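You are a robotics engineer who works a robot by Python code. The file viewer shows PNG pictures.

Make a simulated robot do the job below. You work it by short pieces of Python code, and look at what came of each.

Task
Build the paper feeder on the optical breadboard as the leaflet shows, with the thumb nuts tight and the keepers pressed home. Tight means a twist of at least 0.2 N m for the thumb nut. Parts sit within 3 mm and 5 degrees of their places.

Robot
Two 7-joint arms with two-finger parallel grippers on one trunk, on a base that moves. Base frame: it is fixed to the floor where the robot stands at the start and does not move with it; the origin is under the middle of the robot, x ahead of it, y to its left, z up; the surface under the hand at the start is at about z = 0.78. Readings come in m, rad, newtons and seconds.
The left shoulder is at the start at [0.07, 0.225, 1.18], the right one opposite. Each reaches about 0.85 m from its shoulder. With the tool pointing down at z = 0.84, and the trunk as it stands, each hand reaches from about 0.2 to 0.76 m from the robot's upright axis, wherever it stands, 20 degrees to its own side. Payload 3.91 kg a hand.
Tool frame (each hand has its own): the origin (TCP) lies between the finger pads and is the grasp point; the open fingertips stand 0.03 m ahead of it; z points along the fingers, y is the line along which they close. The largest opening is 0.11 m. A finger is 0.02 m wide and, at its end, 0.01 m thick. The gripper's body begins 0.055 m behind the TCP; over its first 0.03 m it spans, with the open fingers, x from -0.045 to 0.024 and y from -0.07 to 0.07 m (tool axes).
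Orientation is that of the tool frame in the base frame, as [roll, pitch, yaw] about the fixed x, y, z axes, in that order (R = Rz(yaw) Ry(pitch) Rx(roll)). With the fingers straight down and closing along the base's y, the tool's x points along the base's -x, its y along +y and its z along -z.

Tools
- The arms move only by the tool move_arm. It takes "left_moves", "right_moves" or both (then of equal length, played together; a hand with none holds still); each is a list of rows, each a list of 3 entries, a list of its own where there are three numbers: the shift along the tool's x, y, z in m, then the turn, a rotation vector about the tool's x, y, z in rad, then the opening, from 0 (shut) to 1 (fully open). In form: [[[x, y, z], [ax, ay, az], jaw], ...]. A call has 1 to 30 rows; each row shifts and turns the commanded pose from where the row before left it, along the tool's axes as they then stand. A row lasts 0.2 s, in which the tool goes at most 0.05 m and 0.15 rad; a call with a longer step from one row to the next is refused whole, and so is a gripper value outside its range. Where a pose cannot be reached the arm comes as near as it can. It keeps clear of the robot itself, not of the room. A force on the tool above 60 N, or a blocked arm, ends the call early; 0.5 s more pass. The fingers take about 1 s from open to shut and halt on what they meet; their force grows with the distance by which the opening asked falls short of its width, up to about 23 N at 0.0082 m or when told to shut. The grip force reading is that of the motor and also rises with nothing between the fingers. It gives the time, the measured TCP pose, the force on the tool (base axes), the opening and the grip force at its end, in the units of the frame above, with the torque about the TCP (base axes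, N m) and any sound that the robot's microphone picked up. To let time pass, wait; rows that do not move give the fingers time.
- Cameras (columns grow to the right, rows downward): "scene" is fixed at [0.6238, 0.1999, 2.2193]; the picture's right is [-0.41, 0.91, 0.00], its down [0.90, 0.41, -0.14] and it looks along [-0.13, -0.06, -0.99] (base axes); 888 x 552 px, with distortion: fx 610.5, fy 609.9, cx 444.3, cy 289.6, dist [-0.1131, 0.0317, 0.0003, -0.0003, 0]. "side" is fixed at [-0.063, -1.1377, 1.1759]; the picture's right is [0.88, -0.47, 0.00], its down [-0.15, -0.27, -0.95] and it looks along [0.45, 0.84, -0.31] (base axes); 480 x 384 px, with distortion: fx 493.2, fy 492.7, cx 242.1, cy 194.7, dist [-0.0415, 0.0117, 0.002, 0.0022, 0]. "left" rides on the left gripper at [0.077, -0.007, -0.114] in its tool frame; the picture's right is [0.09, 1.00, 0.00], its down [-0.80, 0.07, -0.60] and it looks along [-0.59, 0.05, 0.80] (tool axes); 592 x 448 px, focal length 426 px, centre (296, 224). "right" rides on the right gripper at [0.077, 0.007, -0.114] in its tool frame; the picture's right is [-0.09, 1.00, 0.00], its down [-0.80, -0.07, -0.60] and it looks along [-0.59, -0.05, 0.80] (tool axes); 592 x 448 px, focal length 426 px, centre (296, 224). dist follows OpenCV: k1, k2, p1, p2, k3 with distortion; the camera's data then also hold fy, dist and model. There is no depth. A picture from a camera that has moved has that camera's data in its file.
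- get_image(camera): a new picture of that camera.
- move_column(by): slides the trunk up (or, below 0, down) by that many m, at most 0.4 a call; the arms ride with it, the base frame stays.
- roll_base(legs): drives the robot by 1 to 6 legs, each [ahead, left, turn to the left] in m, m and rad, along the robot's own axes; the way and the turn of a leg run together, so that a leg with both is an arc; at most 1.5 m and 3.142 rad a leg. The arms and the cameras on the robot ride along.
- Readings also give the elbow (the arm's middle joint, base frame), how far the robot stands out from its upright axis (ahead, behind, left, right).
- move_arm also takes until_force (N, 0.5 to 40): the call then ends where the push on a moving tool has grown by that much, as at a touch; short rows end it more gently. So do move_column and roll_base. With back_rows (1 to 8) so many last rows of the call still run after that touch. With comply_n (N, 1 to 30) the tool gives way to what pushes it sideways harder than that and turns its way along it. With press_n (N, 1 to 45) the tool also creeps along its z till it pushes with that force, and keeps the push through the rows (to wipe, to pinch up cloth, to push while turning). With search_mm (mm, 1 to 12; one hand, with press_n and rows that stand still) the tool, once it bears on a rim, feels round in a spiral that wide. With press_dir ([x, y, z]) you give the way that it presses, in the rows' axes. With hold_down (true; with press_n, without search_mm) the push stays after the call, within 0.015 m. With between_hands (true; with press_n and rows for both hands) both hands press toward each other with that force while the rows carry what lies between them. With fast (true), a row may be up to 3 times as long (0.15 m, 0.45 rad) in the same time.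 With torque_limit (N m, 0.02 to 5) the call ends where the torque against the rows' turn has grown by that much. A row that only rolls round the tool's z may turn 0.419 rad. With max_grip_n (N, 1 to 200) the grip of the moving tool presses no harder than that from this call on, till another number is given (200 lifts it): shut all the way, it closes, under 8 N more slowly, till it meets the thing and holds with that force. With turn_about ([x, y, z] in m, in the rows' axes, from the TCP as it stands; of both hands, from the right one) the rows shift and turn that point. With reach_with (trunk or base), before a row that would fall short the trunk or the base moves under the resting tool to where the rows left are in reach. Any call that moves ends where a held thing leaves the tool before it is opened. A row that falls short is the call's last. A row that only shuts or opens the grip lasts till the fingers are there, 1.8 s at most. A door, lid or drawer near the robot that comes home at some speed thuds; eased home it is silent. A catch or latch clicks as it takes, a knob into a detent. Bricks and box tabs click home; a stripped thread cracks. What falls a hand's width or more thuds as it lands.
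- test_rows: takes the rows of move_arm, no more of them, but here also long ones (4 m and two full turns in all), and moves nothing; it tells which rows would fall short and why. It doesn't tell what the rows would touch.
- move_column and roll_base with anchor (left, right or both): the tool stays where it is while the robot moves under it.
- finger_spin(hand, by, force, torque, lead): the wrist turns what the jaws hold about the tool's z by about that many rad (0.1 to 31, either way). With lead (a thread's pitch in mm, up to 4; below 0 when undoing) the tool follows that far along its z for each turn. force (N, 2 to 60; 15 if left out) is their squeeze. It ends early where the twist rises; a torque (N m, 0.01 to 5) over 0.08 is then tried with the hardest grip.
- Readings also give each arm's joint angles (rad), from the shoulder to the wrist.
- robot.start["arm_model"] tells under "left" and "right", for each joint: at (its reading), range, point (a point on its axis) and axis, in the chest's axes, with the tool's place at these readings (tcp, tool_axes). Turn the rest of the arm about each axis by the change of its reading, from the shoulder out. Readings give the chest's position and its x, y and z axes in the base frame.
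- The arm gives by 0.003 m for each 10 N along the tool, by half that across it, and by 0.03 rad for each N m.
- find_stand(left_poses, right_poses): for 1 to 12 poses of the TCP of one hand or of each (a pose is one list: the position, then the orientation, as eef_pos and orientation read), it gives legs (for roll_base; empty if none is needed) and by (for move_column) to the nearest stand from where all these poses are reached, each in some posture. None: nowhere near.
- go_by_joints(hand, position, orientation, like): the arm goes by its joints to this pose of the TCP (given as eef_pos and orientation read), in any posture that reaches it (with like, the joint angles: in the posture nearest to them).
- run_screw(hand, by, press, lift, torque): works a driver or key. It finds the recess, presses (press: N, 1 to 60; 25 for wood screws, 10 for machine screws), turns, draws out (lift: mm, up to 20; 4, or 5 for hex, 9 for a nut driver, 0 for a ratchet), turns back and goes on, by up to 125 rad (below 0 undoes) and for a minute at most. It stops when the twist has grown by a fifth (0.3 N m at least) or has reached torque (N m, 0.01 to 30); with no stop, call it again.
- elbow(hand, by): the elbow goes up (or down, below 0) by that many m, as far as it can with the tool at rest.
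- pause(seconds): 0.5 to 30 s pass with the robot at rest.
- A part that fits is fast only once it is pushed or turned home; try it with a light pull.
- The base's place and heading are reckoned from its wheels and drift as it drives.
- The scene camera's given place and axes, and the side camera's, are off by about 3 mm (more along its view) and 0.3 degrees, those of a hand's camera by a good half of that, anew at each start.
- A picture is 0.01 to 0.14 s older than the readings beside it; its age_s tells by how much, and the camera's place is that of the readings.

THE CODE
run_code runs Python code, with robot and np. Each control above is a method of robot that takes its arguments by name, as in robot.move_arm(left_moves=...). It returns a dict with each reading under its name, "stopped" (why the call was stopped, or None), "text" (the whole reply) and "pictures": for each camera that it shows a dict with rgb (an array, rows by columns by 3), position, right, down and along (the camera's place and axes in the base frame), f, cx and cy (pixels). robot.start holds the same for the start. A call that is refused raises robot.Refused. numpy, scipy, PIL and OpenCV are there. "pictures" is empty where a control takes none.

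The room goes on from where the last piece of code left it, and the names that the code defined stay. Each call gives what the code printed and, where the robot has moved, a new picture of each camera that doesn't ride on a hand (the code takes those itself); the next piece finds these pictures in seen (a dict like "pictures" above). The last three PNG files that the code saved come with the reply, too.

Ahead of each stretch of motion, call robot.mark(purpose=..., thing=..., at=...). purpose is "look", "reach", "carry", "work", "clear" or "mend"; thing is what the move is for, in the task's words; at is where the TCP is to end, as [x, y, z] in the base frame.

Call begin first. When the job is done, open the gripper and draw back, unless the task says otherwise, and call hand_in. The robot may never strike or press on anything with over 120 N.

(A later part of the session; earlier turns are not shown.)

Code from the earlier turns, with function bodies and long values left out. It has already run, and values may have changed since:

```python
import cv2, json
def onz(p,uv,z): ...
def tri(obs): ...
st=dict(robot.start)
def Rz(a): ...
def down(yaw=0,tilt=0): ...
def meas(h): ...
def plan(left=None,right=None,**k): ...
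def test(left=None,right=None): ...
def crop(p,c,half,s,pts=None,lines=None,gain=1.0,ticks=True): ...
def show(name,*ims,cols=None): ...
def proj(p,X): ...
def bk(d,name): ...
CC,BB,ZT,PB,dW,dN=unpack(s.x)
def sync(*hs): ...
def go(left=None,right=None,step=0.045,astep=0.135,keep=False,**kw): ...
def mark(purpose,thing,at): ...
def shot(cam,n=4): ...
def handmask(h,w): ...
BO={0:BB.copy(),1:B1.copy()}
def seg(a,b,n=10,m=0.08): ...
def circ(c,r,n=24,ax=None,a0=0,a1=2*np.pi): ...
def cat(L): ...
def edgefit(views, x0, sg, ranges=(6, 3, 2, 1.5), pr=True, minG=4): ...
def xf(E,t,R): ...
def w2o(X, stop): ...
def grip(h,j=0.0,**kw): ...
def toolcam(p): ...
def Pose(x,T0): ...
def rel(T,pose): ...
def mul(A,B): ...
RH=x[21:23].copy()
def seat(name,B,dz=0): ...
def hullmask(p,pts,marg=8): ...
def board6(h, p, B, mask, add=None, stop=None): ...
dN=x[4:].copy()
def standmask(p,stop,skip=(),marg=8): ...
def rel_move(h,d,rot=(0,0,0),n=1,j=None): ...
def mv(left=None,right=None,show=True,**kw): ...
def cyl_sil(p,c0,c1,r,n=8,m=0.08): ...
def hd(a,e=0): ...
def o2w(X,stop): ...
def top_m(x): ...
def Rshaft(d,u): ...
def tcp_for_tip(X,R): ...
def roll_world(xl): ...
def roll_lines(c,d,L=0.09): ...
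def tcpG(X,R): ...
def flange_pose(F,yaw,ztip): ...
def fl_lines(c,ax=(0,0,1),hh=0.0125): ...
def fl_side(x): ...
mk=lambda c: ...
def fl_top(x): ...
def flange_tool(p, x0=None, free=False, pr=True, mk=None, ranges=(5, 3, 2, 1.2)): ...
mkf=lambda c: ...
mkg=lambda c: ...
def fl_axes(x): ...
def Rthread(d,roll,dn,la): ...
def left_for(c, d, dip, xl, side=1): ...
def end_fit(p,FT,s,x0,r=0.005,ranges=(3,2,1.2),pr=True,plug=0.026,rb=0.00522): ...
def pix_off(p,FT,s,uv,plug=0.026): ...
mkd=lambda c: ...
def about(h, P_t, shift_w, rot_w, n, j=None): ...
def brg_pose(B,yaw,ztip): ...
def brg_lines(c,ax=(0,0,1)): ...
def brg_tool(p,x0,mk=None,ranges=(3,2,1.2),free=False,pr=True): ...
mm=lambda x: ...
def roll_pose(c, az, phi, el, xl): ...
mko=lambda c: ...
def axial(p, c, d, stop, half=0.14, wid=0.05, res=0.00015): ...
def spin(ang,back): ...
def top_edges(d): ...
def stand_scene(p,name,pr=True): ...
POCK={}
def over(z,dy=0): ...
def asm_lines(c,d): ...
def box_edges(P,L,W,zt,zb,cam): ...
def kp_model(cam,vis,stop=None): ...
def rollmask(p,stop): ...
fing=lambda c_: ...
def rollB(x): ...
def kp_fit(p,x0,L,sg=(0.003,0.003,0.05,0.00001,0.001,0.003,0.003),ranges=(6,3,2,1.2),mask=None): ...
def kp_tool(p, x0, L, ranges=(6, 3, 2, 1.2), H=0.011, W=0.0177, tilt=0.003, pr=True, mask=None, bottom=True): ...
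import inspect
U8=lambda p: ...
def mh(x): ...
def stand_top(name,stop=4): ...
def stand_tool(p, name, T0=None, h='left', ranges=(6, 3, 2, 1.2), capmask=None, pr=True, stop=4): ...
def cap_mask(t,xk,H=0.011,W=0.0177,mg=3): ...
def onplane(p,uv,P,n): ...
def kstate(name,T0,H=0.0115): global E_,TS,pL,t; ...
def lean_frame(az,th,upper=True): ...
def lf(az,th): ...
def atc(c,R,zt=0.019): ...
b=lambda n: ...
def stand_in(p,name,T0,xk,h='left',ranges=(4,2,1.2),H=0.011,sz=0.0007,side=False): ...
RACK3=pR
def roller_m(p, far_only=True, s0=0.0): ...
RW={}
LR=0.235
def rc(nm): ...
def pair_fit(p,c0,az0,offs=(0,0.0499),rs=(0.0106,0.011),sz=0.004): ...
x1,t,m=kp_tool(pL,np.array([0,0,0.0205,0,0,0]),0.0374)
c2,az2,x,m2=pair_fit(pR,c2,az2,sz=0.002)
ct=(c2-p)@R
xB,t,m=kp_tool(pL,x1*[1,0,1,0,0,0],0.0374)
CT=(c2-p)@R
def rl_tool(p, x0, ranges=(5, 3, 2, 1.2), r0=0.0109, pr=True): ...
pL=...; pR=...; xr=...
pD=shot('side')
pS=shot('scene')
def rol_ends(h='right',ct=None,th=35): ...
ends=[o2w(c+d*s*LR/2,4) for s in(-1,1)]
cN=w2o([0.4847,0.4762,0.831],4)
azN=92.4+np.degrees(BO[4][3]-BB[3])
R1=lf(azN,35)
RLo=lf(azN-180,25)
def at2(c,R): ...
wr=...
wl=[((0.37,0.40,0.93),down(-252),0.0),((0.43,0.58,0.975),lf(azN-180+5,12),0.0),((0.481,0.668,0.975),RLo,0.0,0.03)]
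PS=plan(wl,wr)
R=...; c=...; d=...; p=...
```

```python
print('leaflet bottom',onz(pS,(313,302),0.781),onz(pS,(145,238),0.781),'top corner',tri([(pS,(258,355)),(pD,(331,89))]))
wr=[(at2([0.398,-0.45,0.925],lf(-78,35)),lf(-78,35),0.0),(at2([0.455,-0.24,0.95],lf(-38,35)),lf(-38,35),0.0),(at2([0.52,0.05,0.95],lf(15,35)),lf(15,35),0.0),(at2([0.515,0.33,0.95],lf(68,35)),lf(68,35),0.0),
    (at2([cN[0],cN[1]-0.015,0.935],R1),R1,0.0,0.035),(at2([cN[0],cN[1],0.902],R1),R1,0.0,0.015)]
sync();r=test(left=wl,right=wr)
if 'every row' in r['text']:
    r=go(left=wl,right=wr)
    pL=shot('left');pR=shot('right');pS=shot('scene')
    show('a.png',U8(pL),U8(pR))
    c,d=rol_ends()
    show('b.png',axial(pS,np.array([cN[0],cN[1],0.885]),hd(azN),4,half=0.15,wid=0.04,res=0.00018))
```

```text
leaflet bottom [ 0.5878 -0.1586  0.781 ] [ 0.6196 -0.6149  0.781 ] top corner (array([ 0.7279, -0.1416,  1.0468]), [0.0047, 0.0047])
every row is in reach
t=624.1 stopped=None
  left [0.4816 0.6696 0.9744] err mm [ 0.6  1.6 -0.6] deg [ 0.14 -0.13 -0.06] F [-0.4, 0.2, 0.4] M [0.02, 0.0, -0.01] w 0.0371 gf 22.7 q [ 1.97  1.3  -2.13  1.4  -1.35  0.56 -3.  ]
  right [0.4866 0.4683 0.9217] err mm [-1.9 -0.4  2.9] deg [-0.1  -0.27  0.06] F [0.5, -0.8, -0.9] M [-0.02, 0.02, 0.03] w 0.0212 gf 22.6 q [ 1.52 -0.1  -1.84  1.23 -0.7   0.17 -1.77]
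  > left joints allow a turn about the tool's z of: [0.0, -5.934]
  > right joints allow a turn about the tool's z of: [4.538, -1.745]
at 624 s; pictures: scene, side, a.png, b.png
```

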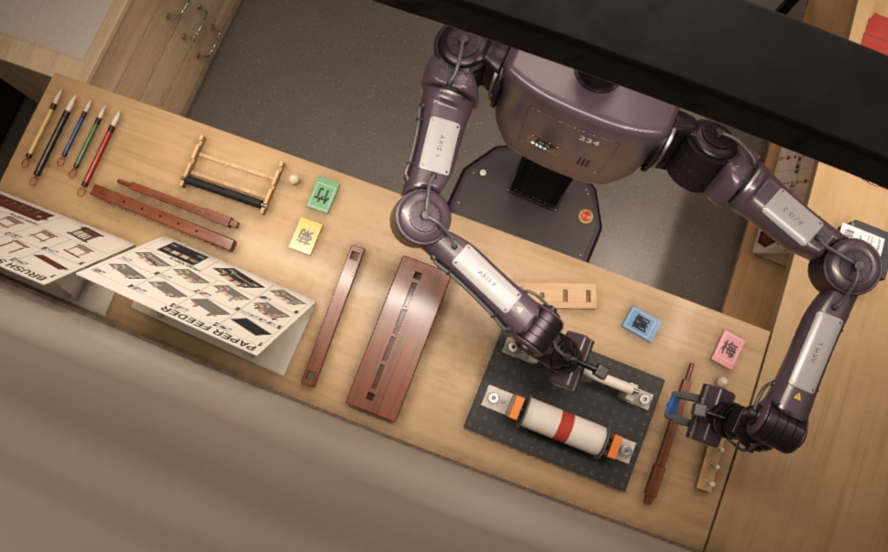

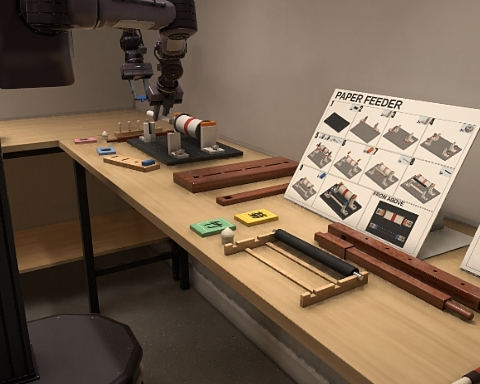

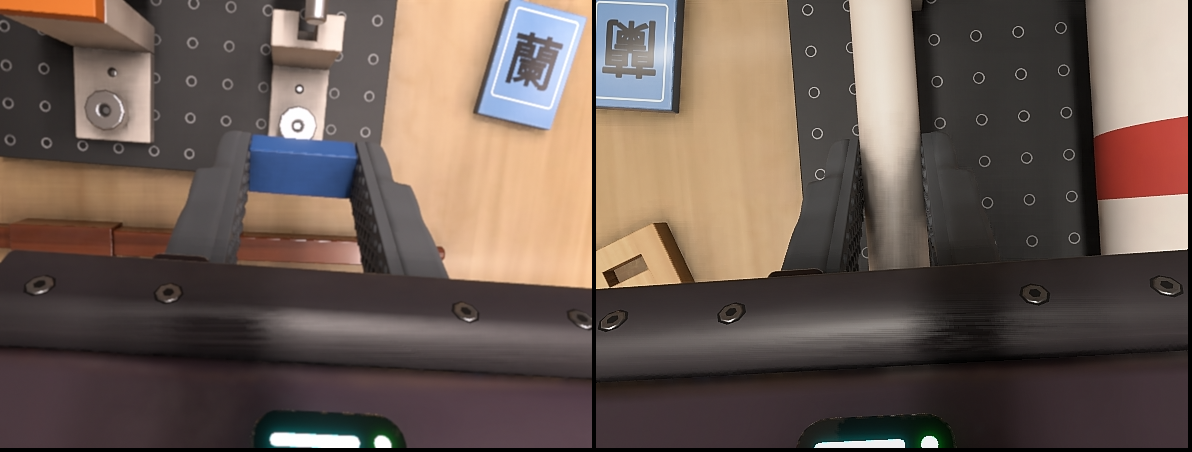

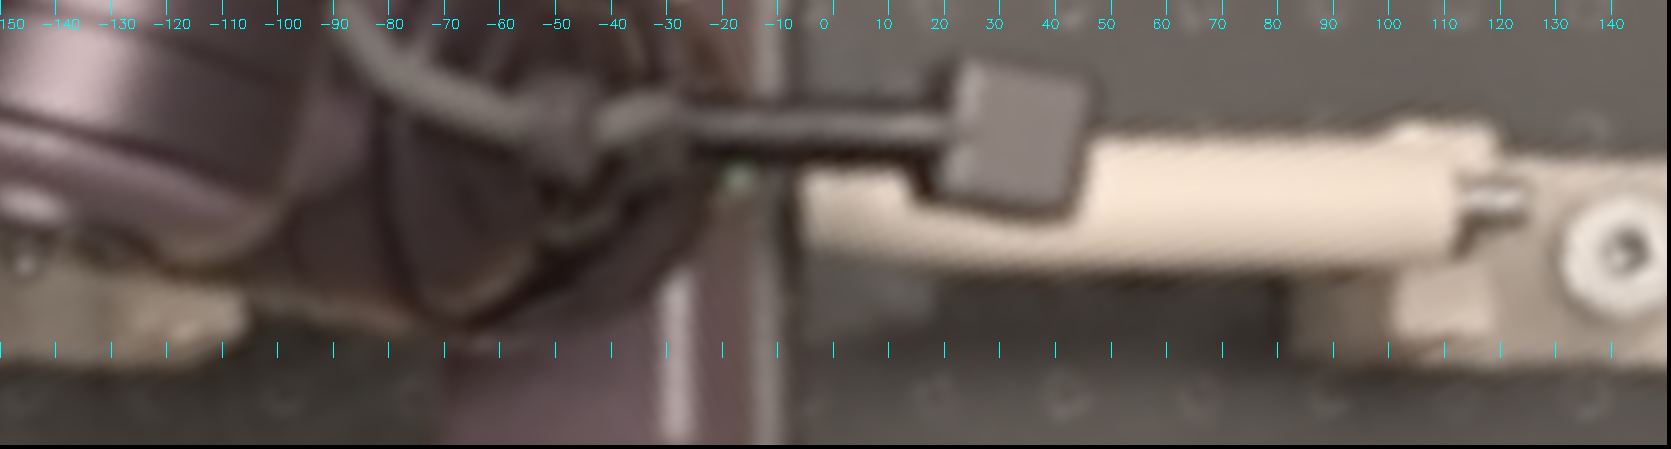

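```python
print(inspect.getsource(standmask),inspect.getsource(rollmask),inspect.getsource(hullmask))
show('a.png',crop(pL,(306,45),(55,45),10,gain=1.2))
def rollermask(p,h='right'):
    c,d=rol_ends();pts=[c+d*s*0.125+np.array(o)*0.013 for s in(-1,1) for o in([1,0,0],[-1,0,0],[0,0,1],[0,0,-1])]
    P=cv2.convexHull(proj(p,pts).astype(np.float32));return lambda u:cv2.pointPolygonTest(P,(float(u[0]),float(u[1])),True)<-8
mkR=lambda u,a=standmask(pR,4),b=rollmask(pR,4),c=rollermask(pR):a(u) and b(u) and c(u)
TB=board6('right',pR,BO[4],mkR)
print(mul(meas('right'),TB))
mkL=lambda u,a=standmask(pL,4),b=rollmask(pL,4):a(u) and b(u)
TBL=board6('left',pL,BO[4],mkL)
print(mul(meas('left'),TBL))
```

```text
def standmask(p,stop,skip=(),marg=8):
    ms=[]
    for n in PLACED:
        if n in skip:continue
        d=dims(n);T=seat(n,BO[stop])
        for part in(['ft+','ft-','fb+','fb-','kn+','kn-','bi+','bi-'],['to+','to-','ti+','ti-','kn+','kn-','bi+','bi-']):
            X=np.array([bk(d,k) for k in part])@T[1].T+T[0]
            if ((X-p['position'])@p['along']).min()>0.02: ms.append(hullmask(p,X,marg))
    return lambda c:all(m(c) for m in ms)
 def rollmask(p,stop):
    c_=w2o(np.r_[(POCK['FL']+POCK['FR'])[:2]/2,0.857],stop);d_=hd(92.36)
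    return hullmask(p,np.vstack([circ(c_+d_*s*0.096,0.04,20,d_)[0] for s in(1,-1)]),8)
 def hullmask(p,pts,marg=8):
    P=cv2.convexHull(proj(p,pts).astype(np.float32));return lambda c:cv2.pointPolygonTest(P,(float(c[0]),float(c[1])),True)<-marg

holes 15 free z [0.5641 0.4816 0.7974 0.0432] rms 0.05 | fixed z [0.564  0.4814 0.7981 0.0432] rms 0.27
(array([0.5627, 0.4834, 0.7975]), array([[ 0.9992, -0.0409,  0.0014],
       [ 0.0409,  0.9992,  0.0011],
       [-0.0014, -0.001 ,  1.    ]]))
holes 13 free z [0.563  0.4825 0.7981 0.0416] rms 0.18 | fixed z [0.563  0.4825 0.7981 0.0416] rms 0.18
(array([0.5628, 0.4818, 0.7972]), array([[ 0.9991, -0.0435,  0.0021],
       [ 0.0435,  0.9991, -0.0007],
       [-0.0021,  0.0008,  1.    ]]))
at 624 s; pictures: a.png
```

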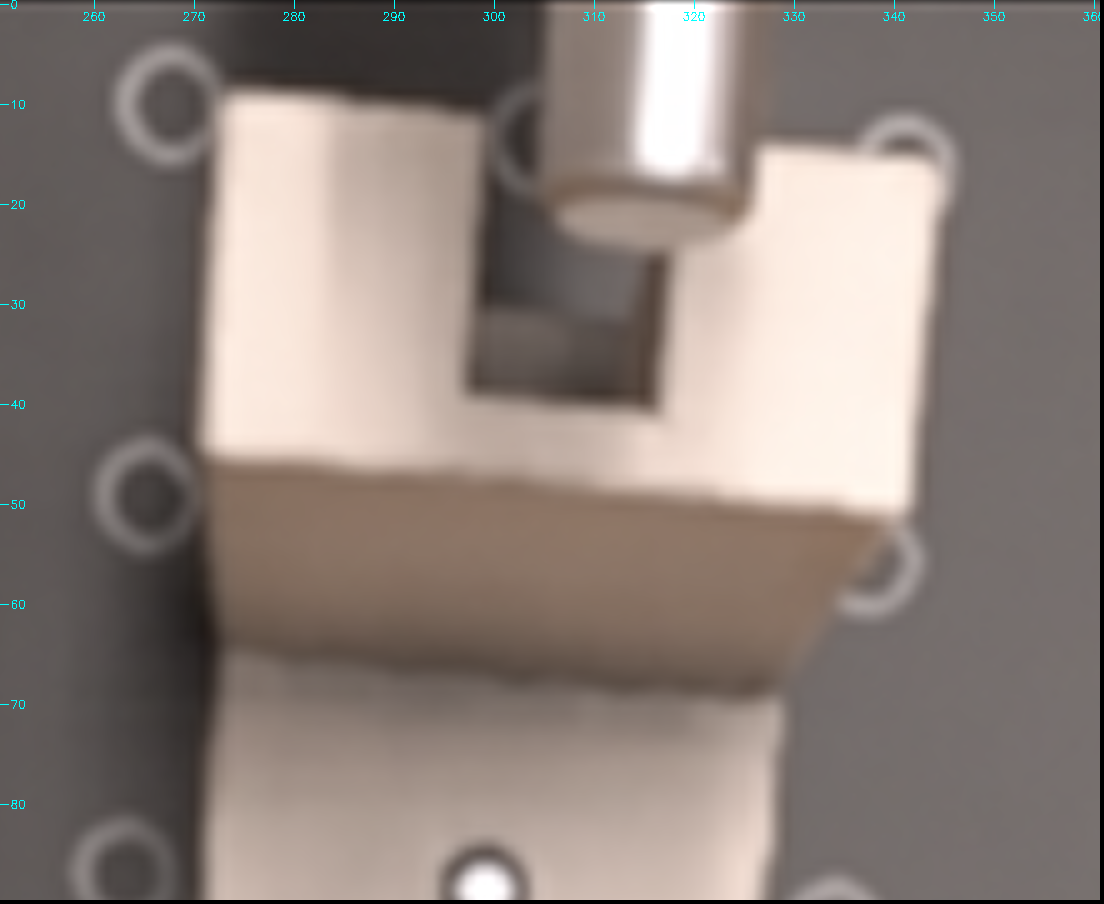

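```python
Bw=(BB[:3],Rz(BB[3]))
PKb={n:rel((np.array(POCK[n],float),np.eye(3)),Bw)[0] for n in POCK}   # pockets in the board frame
print(PKb)
def near_frame():
    a,b=PKb['NR'],PKb['NL'];d=(b-a)/np.linalg.norm(b-a);return (a+b)/2,np.c_[np.cross(d,[0,0,1.]),d,[0,0,1.]]
NF=near_frame()
def roller_vs_slots(pR,pL,pr=True,th=35):
    global TB,xr,TNL
    mkR=lambda u,a=standmask(pR,4),b=rollmask(pR,4),c=rollermask(pR):a(u) and b(u) and c(u)
    TB=board6('right',pR,BO[4],mkR); TN=mul(TB,NF)      # slots' frame in the right tool
    t=toolcam(pR['raw']);hm=handmask('right',st['right_grip_width'])
    def m(x):
        a=CT+[0,x[0],0];d=np.array([np.cos(np.radians(th)),x[1],np.sin(np.radians(th))]);return cat(cyl_sil(t,a-d*0.02,a+d*0.07,x[2],n=50,m=0.01))
    x=edgefit([(t,m,hm)],[0,0,0.0109],[0.002,0.02,0.0003],ranges=(4,2,1.2));print('held y %.2f yaw %.2f r %.2f'%(x[0]*1e3,np.degrees(x[1]),x[2]*1e3))
    a=CT+[0,x[0],0];d=np.array([np.cos(np.radians(th)),x[1],np.sin(np.radians(th))])
    E2=np.array([(a+d*s*LR/2-TN[0])@TN[1] for s in(-1,1)]);print('right cam: ends in slot frame (x,y,z over top) mm',np.round(E2*1e3,1).tolist())
    # left camera: NL top
    d_=dN;Ed=top_edges(d_);piv=np.array([-d_[1]-d_[2]+d_[7],0,d_[5]]);T=seat('NL',BO[4]);T0=(T[0]+T[1]@piv,T[1])
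    b=lambda n:np.array(bk(d_,n))-piv
    Ed=cat([seg(b(u),b(v),n,0.12) for u,v,n in [('to+','to-',16),('to+','ti+',8),('to-','ti-',8),('ti+','si+',5),('ti-','si-',5),('kn+','kn-',10),('kn+','ft+',12),('kn-','ft-',12)]]+[circ(b('pin'),RH[1],16)])
    mm=lambda x:xf(Ed,*Pose(x,T0));hl=handmask('left',st['left_grip_width'])
    y=edgefit([(pL,mm,lambda u:u[1]<128)],np.zeros(6),[.002,.002,.001,.002,.002,.005],ranges=(4,2,1.2));TNL=Pose(y,T0)
    return E2,TN,mm(y)
E2,TN,EL=roller_vs_slots(pR,pL)
def tip_left(pL,uv,h):
    X=onz(pL,uv,TNL[0][2]+h);v=(X-TNL[0])@TNL[1];print('left cam: tip beyond pocket back %.2f mm, toward +x %.2f mm (h=%.1f)'%(v[0]*1e3,-v[1]*1e3,h*1e3));return v
v=tip_left(pL,(315.6,21.4),E2[1,2]);v=tip_left(pL,(315.6,21.4),E2[1,2]+0.002)
X=onz(pL,(315.6,21.4),TNL[0][2]+E2[1,2])
show('a.png',crop(pL,(306,45),(55,45),8,pts=np.r_[EL[0],circ(X,0.0042,24,hd(azN))[0]],gain=1.2))
show('b.png',axial(pS,np.array([cN[0],cN[1],0.87+E2[1,2]]),hd(azN),4,half=0.15,wid=0.025,res=0.00018),axial(pS,np.array([cN[0],cN[1],0.87]),hd(azN),4,half=0.15,wid=0.025,res=0.00018),cols=1)
```

```text
{'FL': array([0.0504, 0.1182, 0.0832]), 'FR': array([ 0.0504, -0.1188,  0.0832]), 'NL': array([-0.0751,  0.1186,  0.0719]), 'NR': array([-0.0751, -0.1193,  0.0719])}
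holes 15 free z [0.5641 0.4816 0.7974 0.0432] rms 0.05 | fixed z [0.564  0.4814 0.7981 0.0432] rms 0.27
edges [47] med |r| 0.19 px sd [0.08 2.08 0.02]
held y -0.03 yaw 0.19 r 10.87
right cam: ends in slot frame (x,y,z over top) mm [[-1.9, -118.6, 35.5], [-1.3, 116.4, 35.3]]
edges [79] med |r| 0.17 px sd [0.06 0.13 0.55 1.68 1.69 2.88]
left cam: tip beyond pocket back 0.06 mm, toward +x -1.91 mm (h=35.3)
left cam: tip beyond pocket back 0.59 mm, toward +x -1.80 mm (h=37.3)
at 624 s; pictures: a.png, b.png
```

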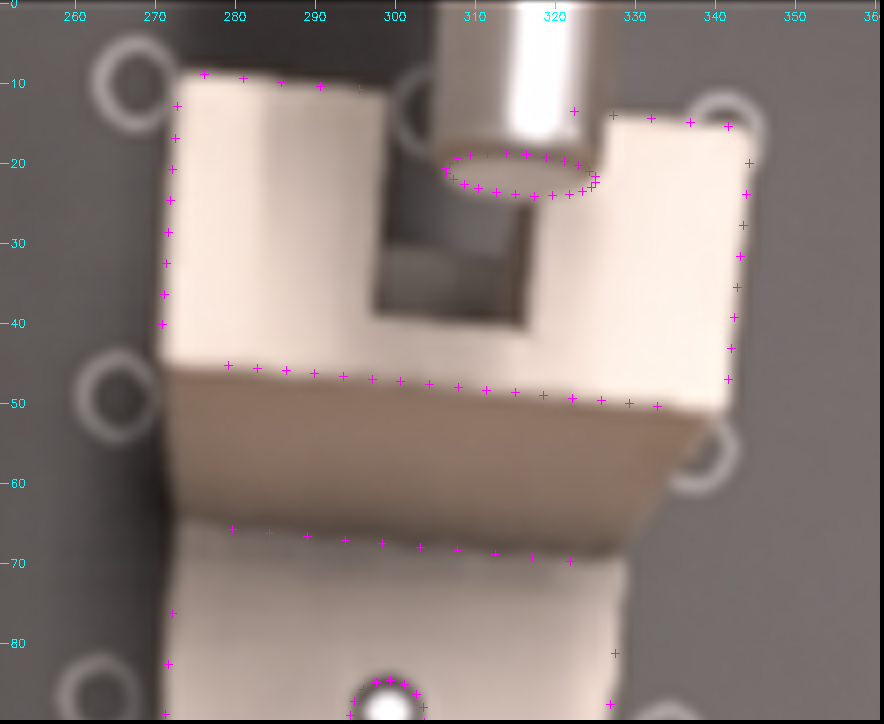

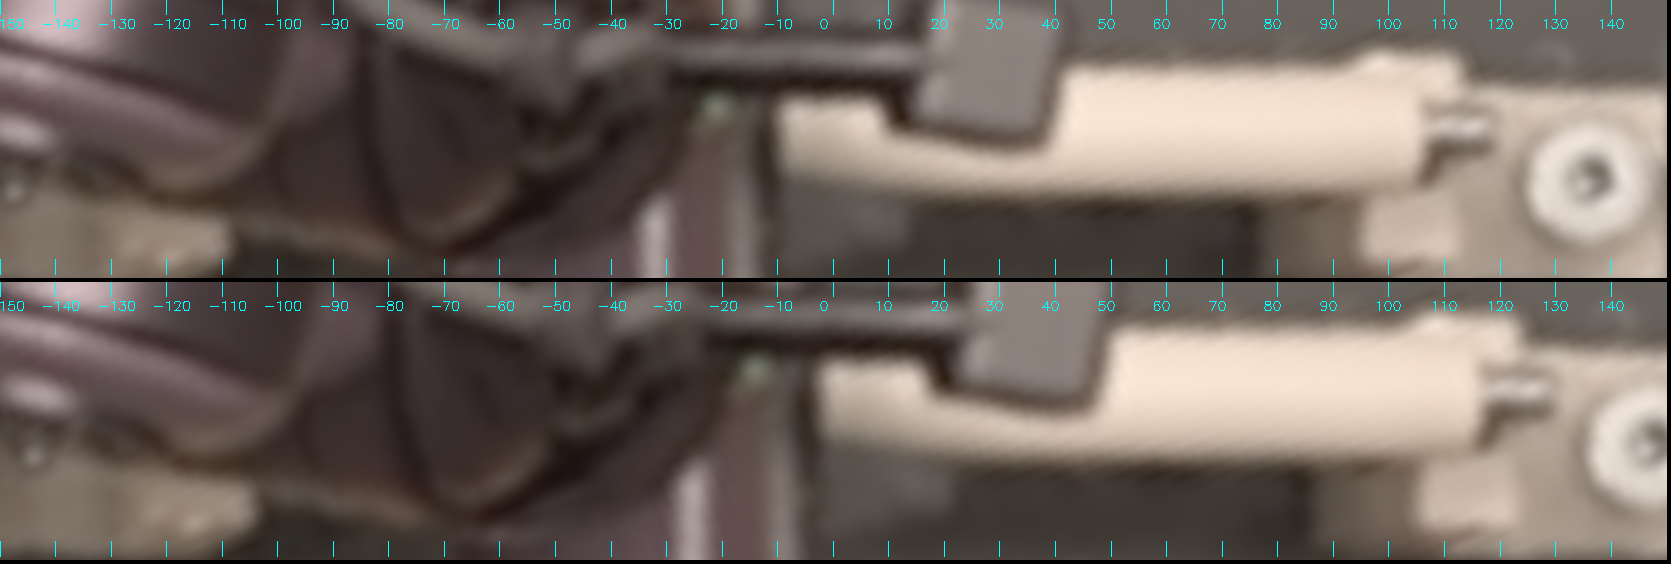

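```python
CT=CT+0.0026*np.array([np.cos(np.radians(35)),0,np.sin(np.radians(35))])
def slot_rows(TN,v,fr,j=0.0,rot=(0,0,0),latfirst=True):
    v=np.array(v,float);rows=[]
    for i,f in enumerate(fr):
        s=np.array([v[0],v[1],0])*(i==0)+np.array([0,0,v[2]*f]);rows.append([list(TN[1]@s),list(TN[1]@np.array(rot)*(i==0)),j])
    return rows
r=mv(right=slot_rows(TN,[0.0015,-0.0011,-0.0265],[0.4,0.35,0.25]),until_force=4)
pL=shot('left');pR=shot('right');pS=shot('scene')
E2,TN,EL=roller_vs_slots(pR,pL)
def tip_fit(pL,h,x0=(-0.001,0.0)):
    # tip disc and journal sides in the left picture; returns (beyond back, toward +x)
    def m(x):
        c=TNL[0]+TNL[1]@np.array([x[0],-x[1],h]);d=TNL[1][:,0]
        X,Xt=circ(c,x[2],28,d);return cat([(X,Xt)]+cyl_sil(pL,c-d*0.002,c-d*0.009,0.005,n=5,m=0))
    x=edgefit([(pL,m,None)],[*x0,0.0042],[0.002,0.002,0.0002],ranges=(4,2,1.2),pr=False)
    print('left cam: tip beyond pocket back %.2f mm, toward +x %.2f mm (h=%.1f, r=%.2f)'%(x[0]*1e3,x[1]*1e3,h*1e3,x[2]*1e3));return x,m(x)
xtp,Et=tip_fit(pL,E2[1,2],(E2[1,1]-0.119,E2[1,0]))
show('a.png',crop(pL,(306,40),(50,40),10,pts=Et[0],gain=1.2))
```

```text
t=625.6 stopped=None
  left [0.4817 0.6699 0.9743] err mm [ 0.1  0.3 -0.1] deg [0. 0. 0.] F [-0.9, 0.7, -0.1] M [0.02, 0.0, 0.0] w 0.0371 gf 22.7 q [ 1.97  1.3  -2.13  1.4  -1.35  0.56 -3.  ]
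  right [0.4869 0.4677 0.8953] err mm [-1.2  0.5  0.1] deg [0. 0. 0.] F [0.6, -1.0, -2.4] M [-0.05, 0.0, -0.02] w 0.0212 gf 23.2 q [ 1.47 -0.12 -1.87  1.19 -0.67  0.16 -1.8 ]
  > right joints allow a turn about the tool's z of: [4.363, -1.745]
holes 20 free z [0.5638 0.4814 0.7961 0.0438] rms 0.06 | fixed z [0.5633 0.4809 0.7981 0.0436] rms 0.99
edges [47] med |r| 0.19 px sd [0.08 2.06 0.02]
held y 0.01 yaw 0.14 r 10.87
right cam: ends in slot frame (x,y,z over top) mm [[-1.0, -116.2, 9.7], [-0.8, 118.8, 9.2]]
edges [81] med |r| 0.20 px sd [0.06 0.14 0.56 2.14 1.99 3.07]
left cam: tip beyond pocket back 1.18 mm, toward +x 0.40 mm (h=9.2, r=5.05)
at 626 s; pictures: scene, side, a.png
```

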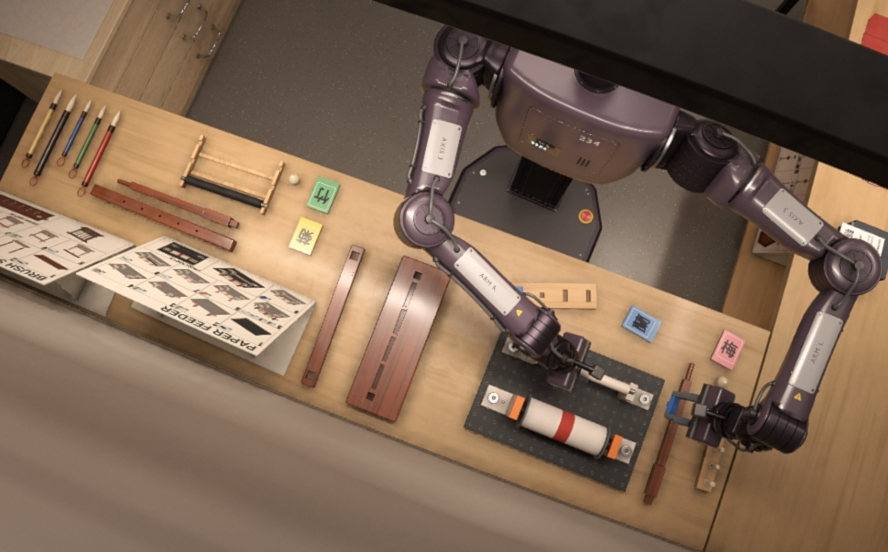

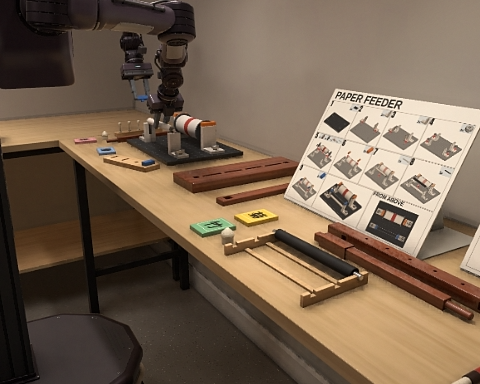

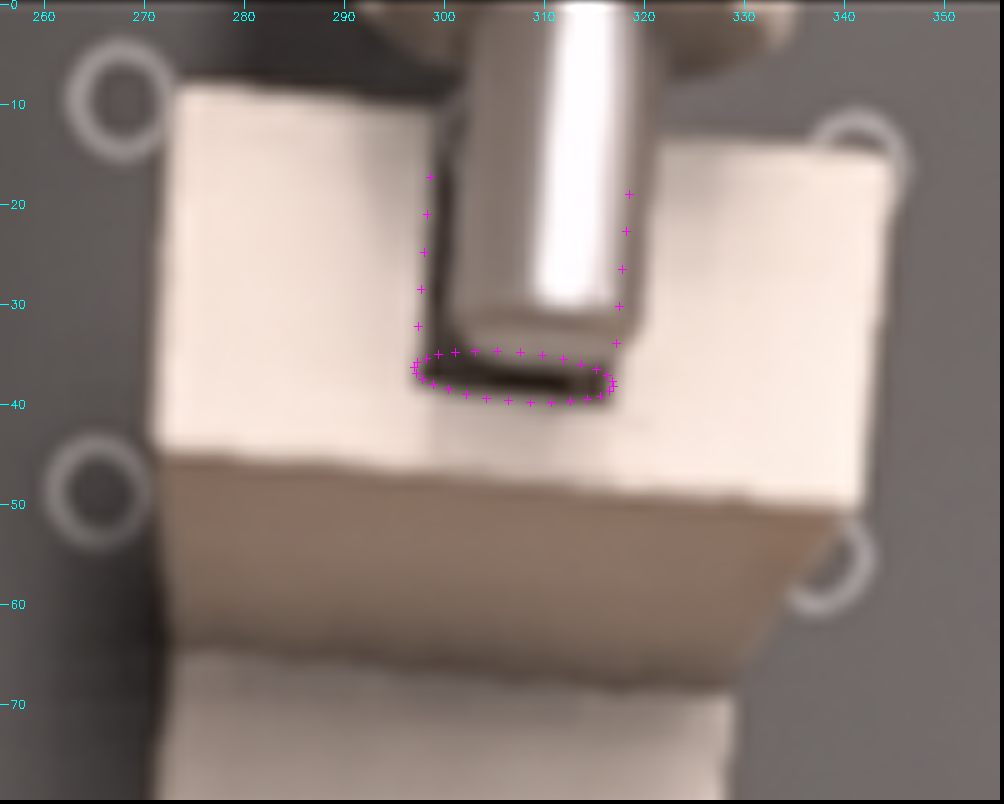

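```python
v=tip_left(pL,(310.4,33.7),E2[1,2])
X=onz(pL,(310.4,33.7),TNL[0][2]+E2[1,2])
show('a.png',crop(pL,(306,30),(35,25),14,pts=np.r_[circ(X,0.0042,24,hd(azN))[0],EL[0]],gain=1.2))
for uv in [(297.3,38.3),(316.7,40.0)]:
    X=onz(pL,uv,TNL[0][2]);print(np.round((X-TNL[0])@TNL[1]*1e3,2))
```

```text
left cam: tip beyond pocket back -0.64 mm, toward +x -1.21 mm (h=9.2)
[ 0.06 -5.02 -0.01]
[-0.01  5.22  0.01]
at 626 s; pictures: a.png
```

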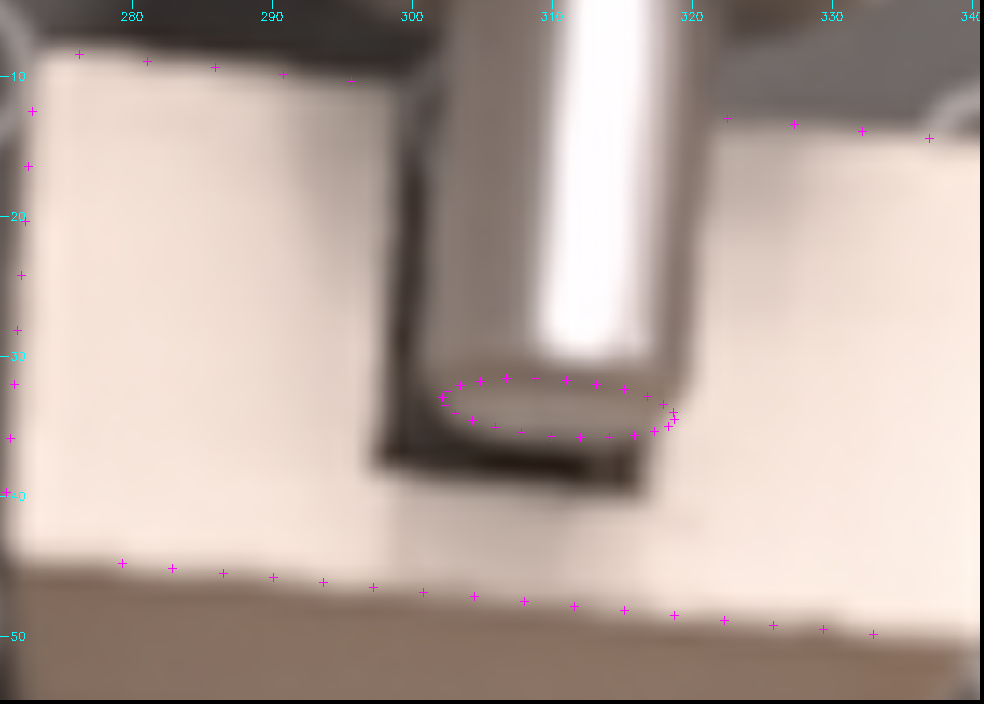

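```python
r=mv(right=slot_rows(TN,[0.0010,-0.0005,-0.018],[0.12,0.22,0.33,0.33]),until_force=5)
pL=shot('left');pR=shot('right')
E2,TN,EL=roller_vs_slots(pR,pL)
show('a.png',crop(pL,(306,40),(50,40),10,gain=1.2))
```

```text
t=626.9 stopped=None
  left [0.4811 0.6692 0.9744] err mm [-0.6 -0.7  0.1] deg [0. 0. 0.] F [0.2, 0.9, -0.3] M [0.01, -0.01, -0.02] w 0.0371 gf 22.7 q [ 1.97  1.3  -2.13  1.41 -1.35  0.56 -3.  ]
  right [0.4883 0.466  0.8807] err mm [ 0.4 -1.2  3.4] deg [-0.01  0.19  0.13] F [-2.9, -0.5, -1.3] M [-0.04, 0.04, -0.12] w 0.0212 gf 23.4 q [ 1.44 -0.13 -1.9   1.15 -0.65  0.17 -1.82]
  > right joints allow a turn about the tool's z of: [4.189, -1.745]
holes 18 free z [0.5634 0.4809 0.7973 0.0407] rms 0.09 | fixed z [0.5632 0.4807 0.7981 0.0408] rms 0.43
edges [47] med |r| 0.19 px sd [0.08 2.06 0.02]
held y -0.02 yaw 0.17 r 10.86
right cam: ends in slot frame (x,y,z over top) mm [[0.2, -117.2, -7.0], [0.8, 117.8, -7.5]]
edges [81] med |r| 0.20 px sd [0.07 0.14 0.56 2.34 2.01 3.21]
at 627 s; pictures: scene, side, a.png
```

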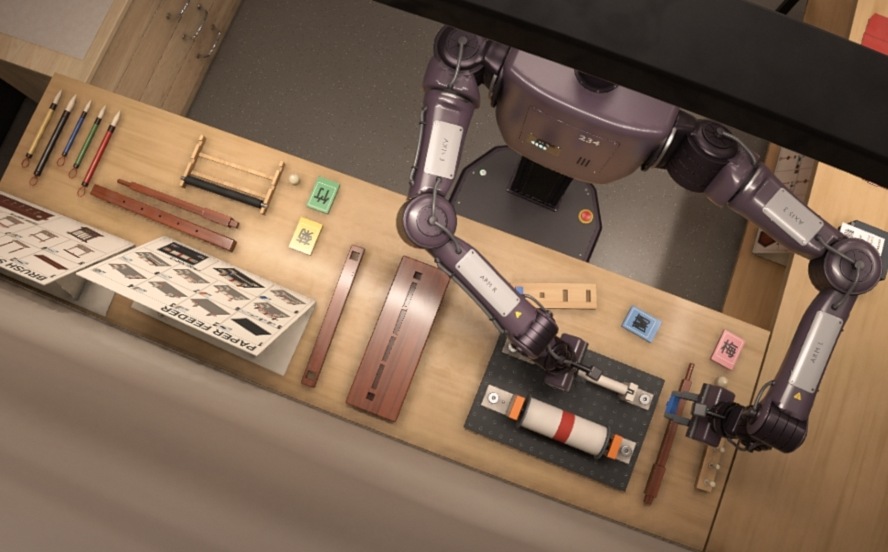

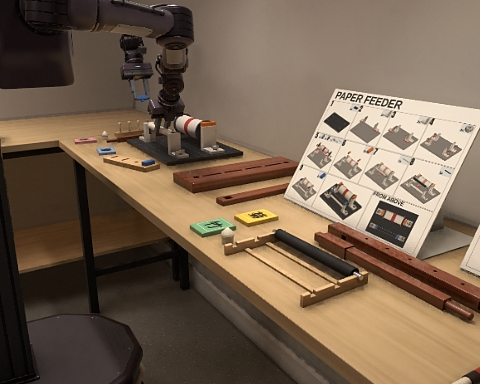

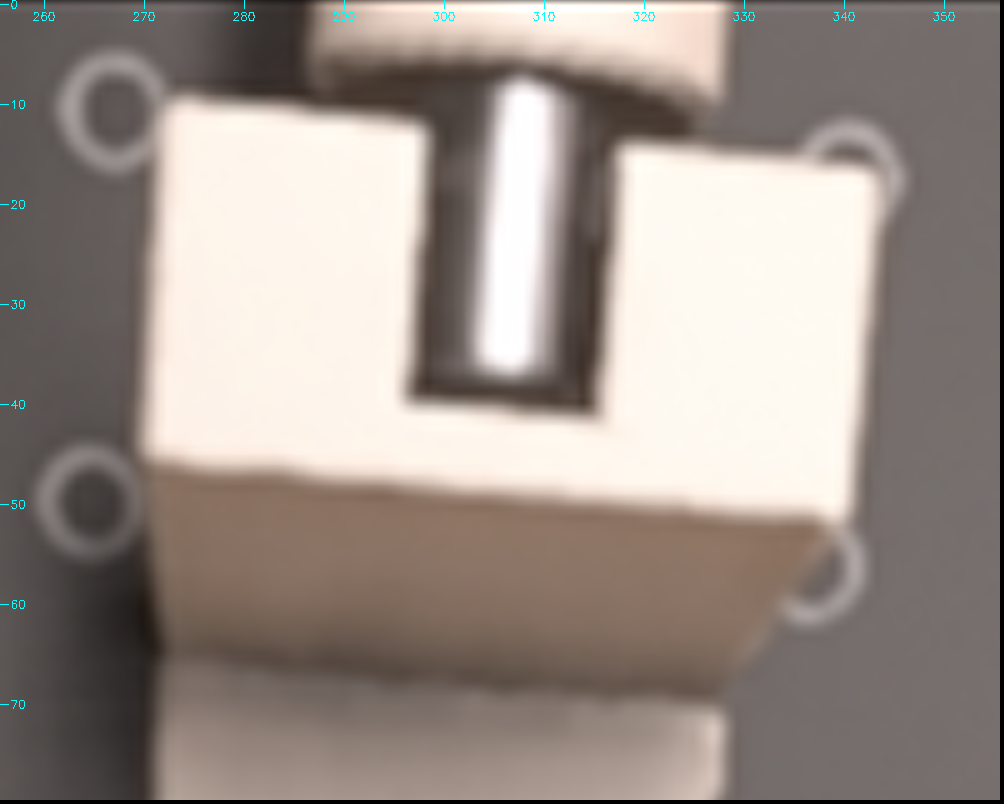

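```python
r=mv(right=slot_rows(TN,[-0.0006,0.0,-0.036],[0.14]*5+[0.1]*3),until_force=5)
pL=shot('left');pR=shot('right');pD=shot('side')
E2,TN,EL=roller_vs_slots(pR,pL)
show('a.png',crop(pL,(306,40),(50,40),8,gain=1.2),crop(pD,proj(pD,o2w(cN,4)+[0,0,0.03]),(40,40),8,gain=1.3))
```

```text
t=629.0 stopped=stopped in row 8 (right hand): the force on the tool changed by as much as was asked; the commanded pose now lies on the row's line, as far along as the tool got
  left [0.4814 0.6693 0.9741] err mm [ 0.3  0.1 -0.3] deg [0. 0. 0.] F [0.0, -0.6, 0.4] M [0.01, -0.01, 0.01] w 0.0371 gf 23.2 q [ 1.97  1.3  -2.13  1.41 -1.35  0.56 -3.  ]
  right [0.4892 0.4651 0.8508] err mm [ 1.5 -0.9  6.1] deg [ 0.29 -0.08 -0.01] F [0.1, 0.2, 0.1] M [0.09, -0.02, -0.02] w 0.0212 gf 22.9 q [ 1.38 -0.14 -1.93  1.1  -0.6   0.17 -1.86]
  > right joints allow a turn about the tool's z of: [3.84, -1.745]
  > stopped in row 8 (right hand): the force on the tool changed by as much as was asked; the commanded pose now lies on the row's line, as far along as the tool got
holes 20 free z [0.5633 0.481  0.7978 0.0412] rms 0.07 | fixed z [0.5632 0.4809 0.7981 0.0411] rms 0.22
edges [47] med |r| 0.20 px sd [0.08 2.01 0.02]
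held y -0.02 yaw 0.19 r 10.86
right cam: ends in slot frame (x,y,z over top) mm [[0.1, -117.6, -36.2], [0.7, 117.4, -35.0]]
edges [80] med |r| 0.19 px sd [0.06 0.13 0.55 2.26 2.16 3.01]
at 629 s; pictures: scene, side, a.png
```

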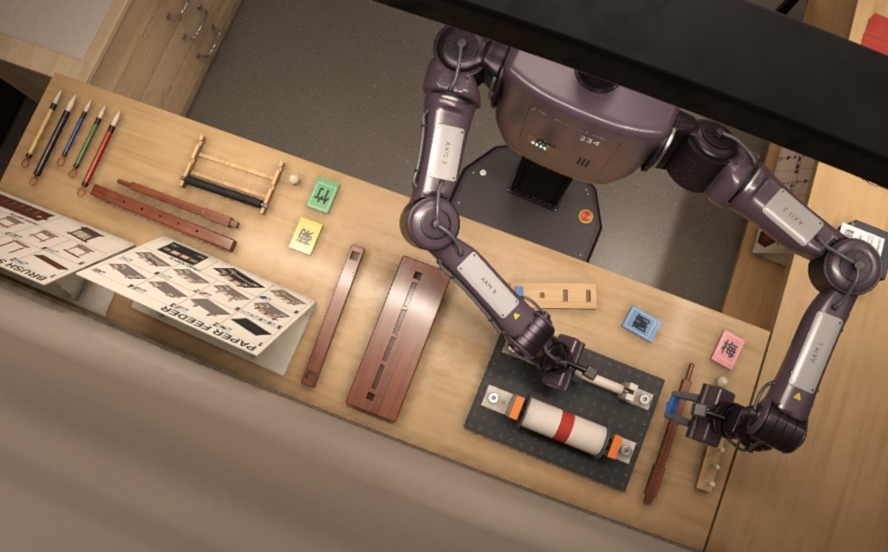

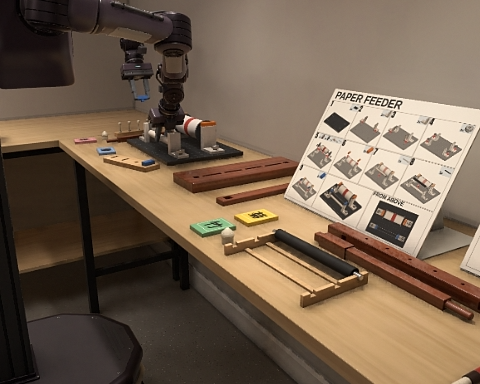

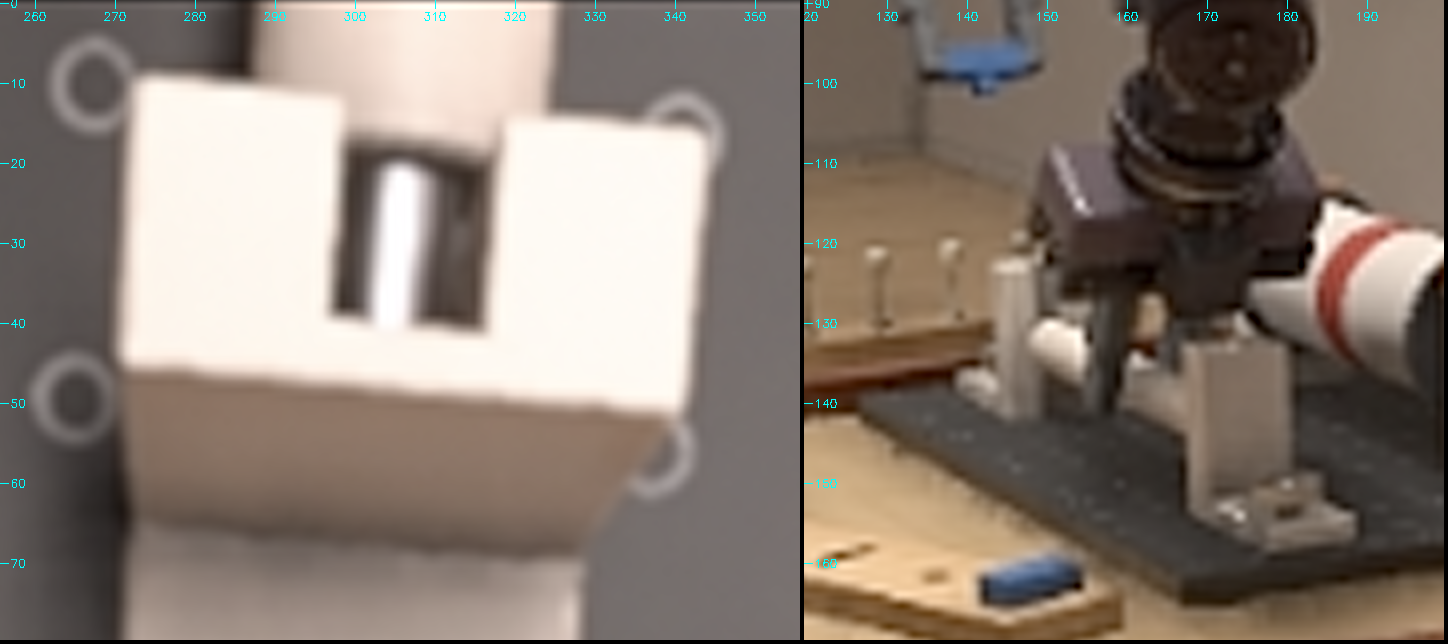

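```python
p,R=meas('right')
mark('clear','white roller',p+[0,-0.01,0.09])
r=mv(right=[[[0,0,0],[0,0,0],0.33]],show=False)
xb=RW['black'];cK=xb[:3]+hd(np.degrees(xb[3]))*(LR/2-0.0026)+[0,0,-0.0008];azK=np.degrees(xb[3])-180
RKb=lf(azK,35);print(cK)
sync()
w1=[(p+[0,0,0.03],R,0.34,0.016),(p+[0,-0.01,0.09],R,0.36,0.032)]
r=go(right=w1)
pL=shot('left');pS=shot('scene')
wr=[((0.50,0.30,0.965),lf(62,35),0.38),((0.51,0.03,0.965),lf(10,35),0.4),((0.47,-0.25,0.95),lf(-42,35),0.4),(atc(cK,RKb,0.02)+[0,0.02,0.085],lf(azK+4,35),0.4),(atc(cK,RKb,0.02)+[0,0,0.045],RKb,0.4,0.025),(atc(cK,RKb,0.02)+[0,0,0.012],RKb,0.4,0.017)]
sync();r=test(right=wr)
if 'every row' in r['text']:
    mark('reach','black roller',atc(cK,RKb,0.02))
    r=go(right=wr)
    pR=shot('right');pS=shot('scene')
    show('a.png',crop(pR,(296,140),(200,140),3,gain=1.1))
    show('b.png',axial(pS,np.array([cN[0],cN[1],0.8345]),hd(azN),4,half=0.15,wid=0.035,res=0.00018))
```

```text
[ 0.4411 -0.4784  0.7992]
t=631.0 stopped=None
  left [0.4807 0.6703 0.9736] err mm [-0.2  0.2  0. ] deg [0. 0. 0.] F [0.3, 0.2, -0.5] M [0.0, -0.01, -0.04] w 0.0371 gf 22.8 q [ 1.97  1.3  -2.13  1.4  -1.35  0.56 -3.  ]
  right [0.4878 0.4567 0.9414] err mm [-1.4  1.6  0.6] deg [-0.    0.05 -0.14] F [0.5, -0.6, -0.6] M [0.0, 0.0, 0.01] w 0.0402 gf 0.2 q [ 1.55 -0.05 -1.81  1.29 -0.73  0.18 -1.75]
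  > right joints allow a turn about the tool's z of: [5.061, -1.92]
every row is in reach
t=637.5 stopped=None
  left [0.4798 0.6672 0.9739] err mm [-0.9 -3.1  0.3] deg [0. 0. 0.] F [-0.8, 0.2, 0.3] M [0.03, 0.0, 0.0] w 0.0371 gf 23.0 q [ 1.96  1.29 -2.14  1.4  -1.34  0.57 -3.  ]
  right [ 0.4426 -0.4674  0.8284] err mm [ 2.6 -0.4  0.8] deg [-0.23 -0.1   0.22] F [-0.2, 0.1, 0.0] M [0.0, 0.03, -0.01] w 0.0445 gf 0.1 q [ 1.29  1.34 -1.88  1.2  -0.88 -0.46 -0.19]
  > right joints allow a turn about the tool's z of: [3.316, -2.967]
at 638 s; pictures: scene, side, a.png, b.png
```

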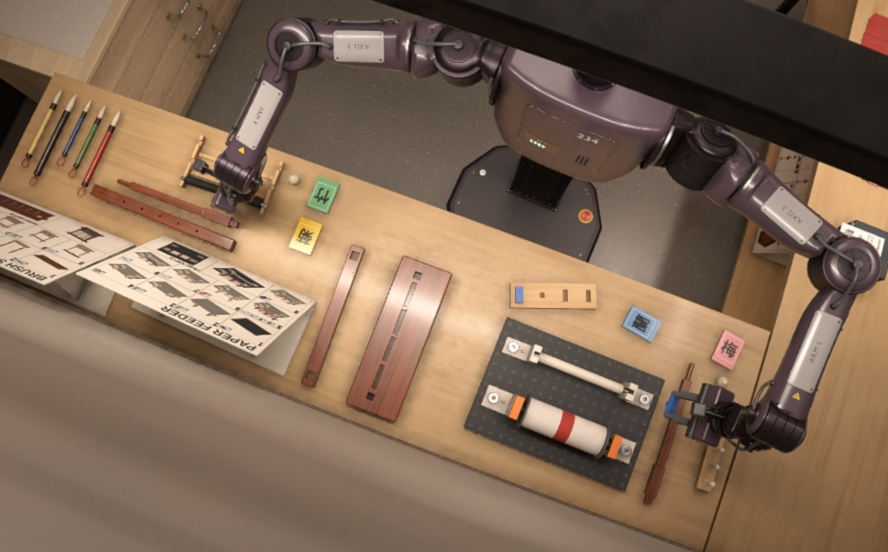

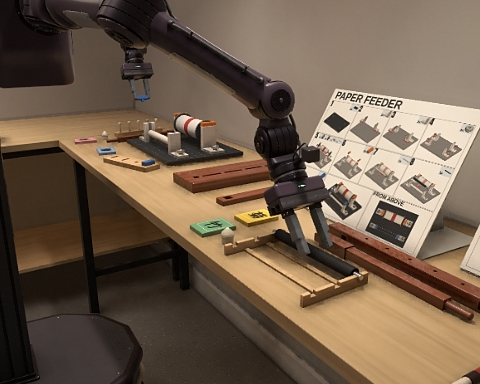

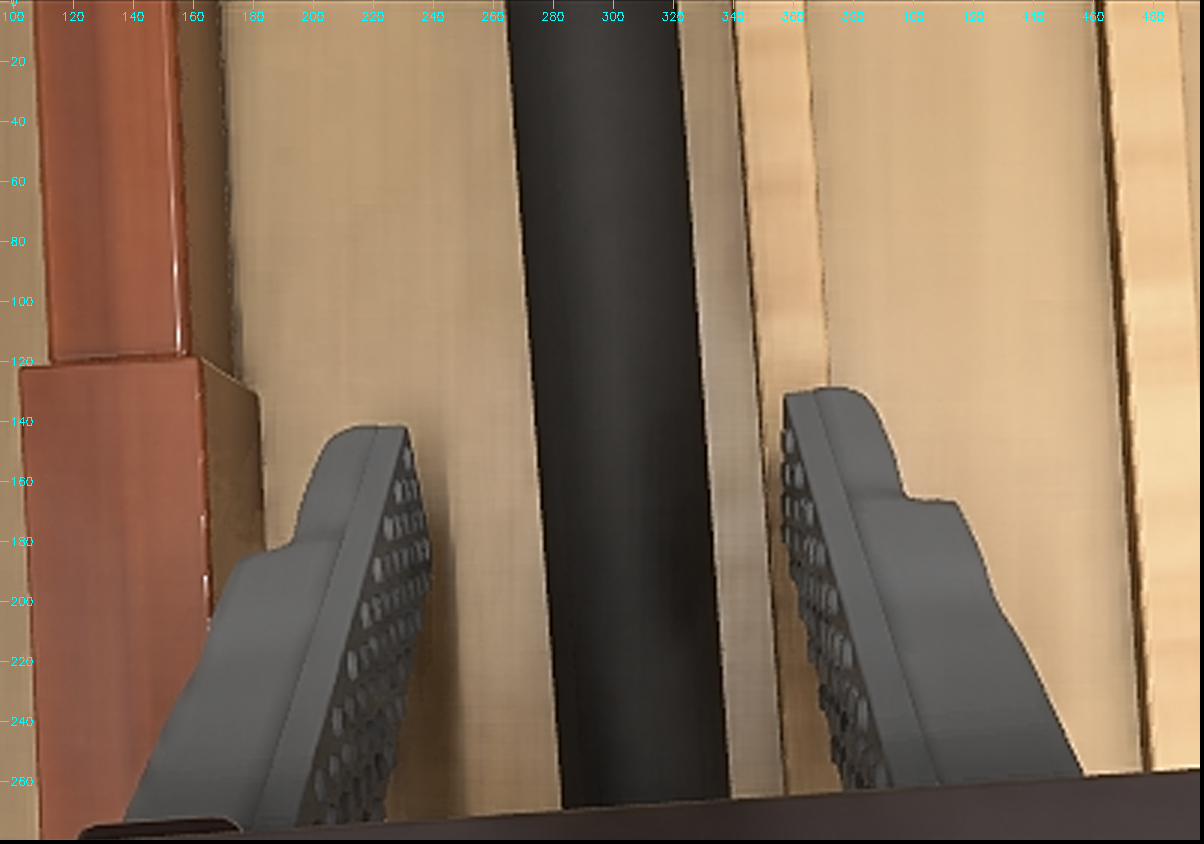

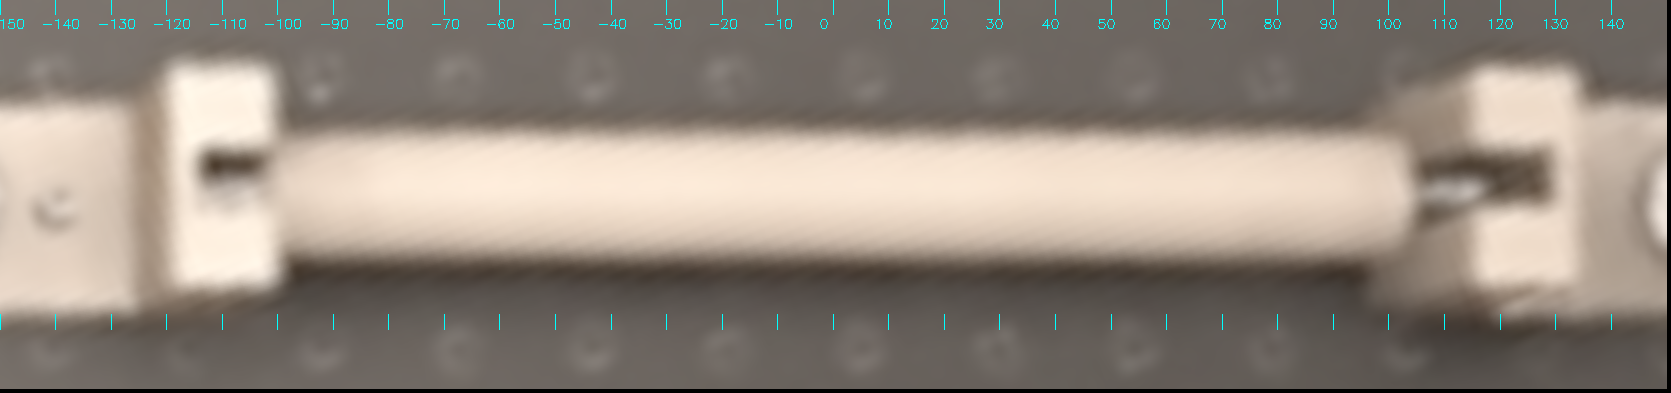

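```python
c1,az1,x,m2=pair_fit(pR,cK,azK,offs=(0,),rs=(0.01087,),sz=0.0007);print(c1,az1,np.round(x*1e3,2))
show('a.png',crop(RACK3,(150,162),(30,25),10,gain=1.5),crop(pR,(160,122),(40,33),7.5,gain=1.5))
```

```text
edges [62] med |r| 0.21 px sd [0.03 0.69 0.81 0.05]
[ 0.4426 -0.4783  0.7992] -84.75356245539143 [ 1.52  0.   -1.26 10.88]
at 638 s; pictures: a.png
```

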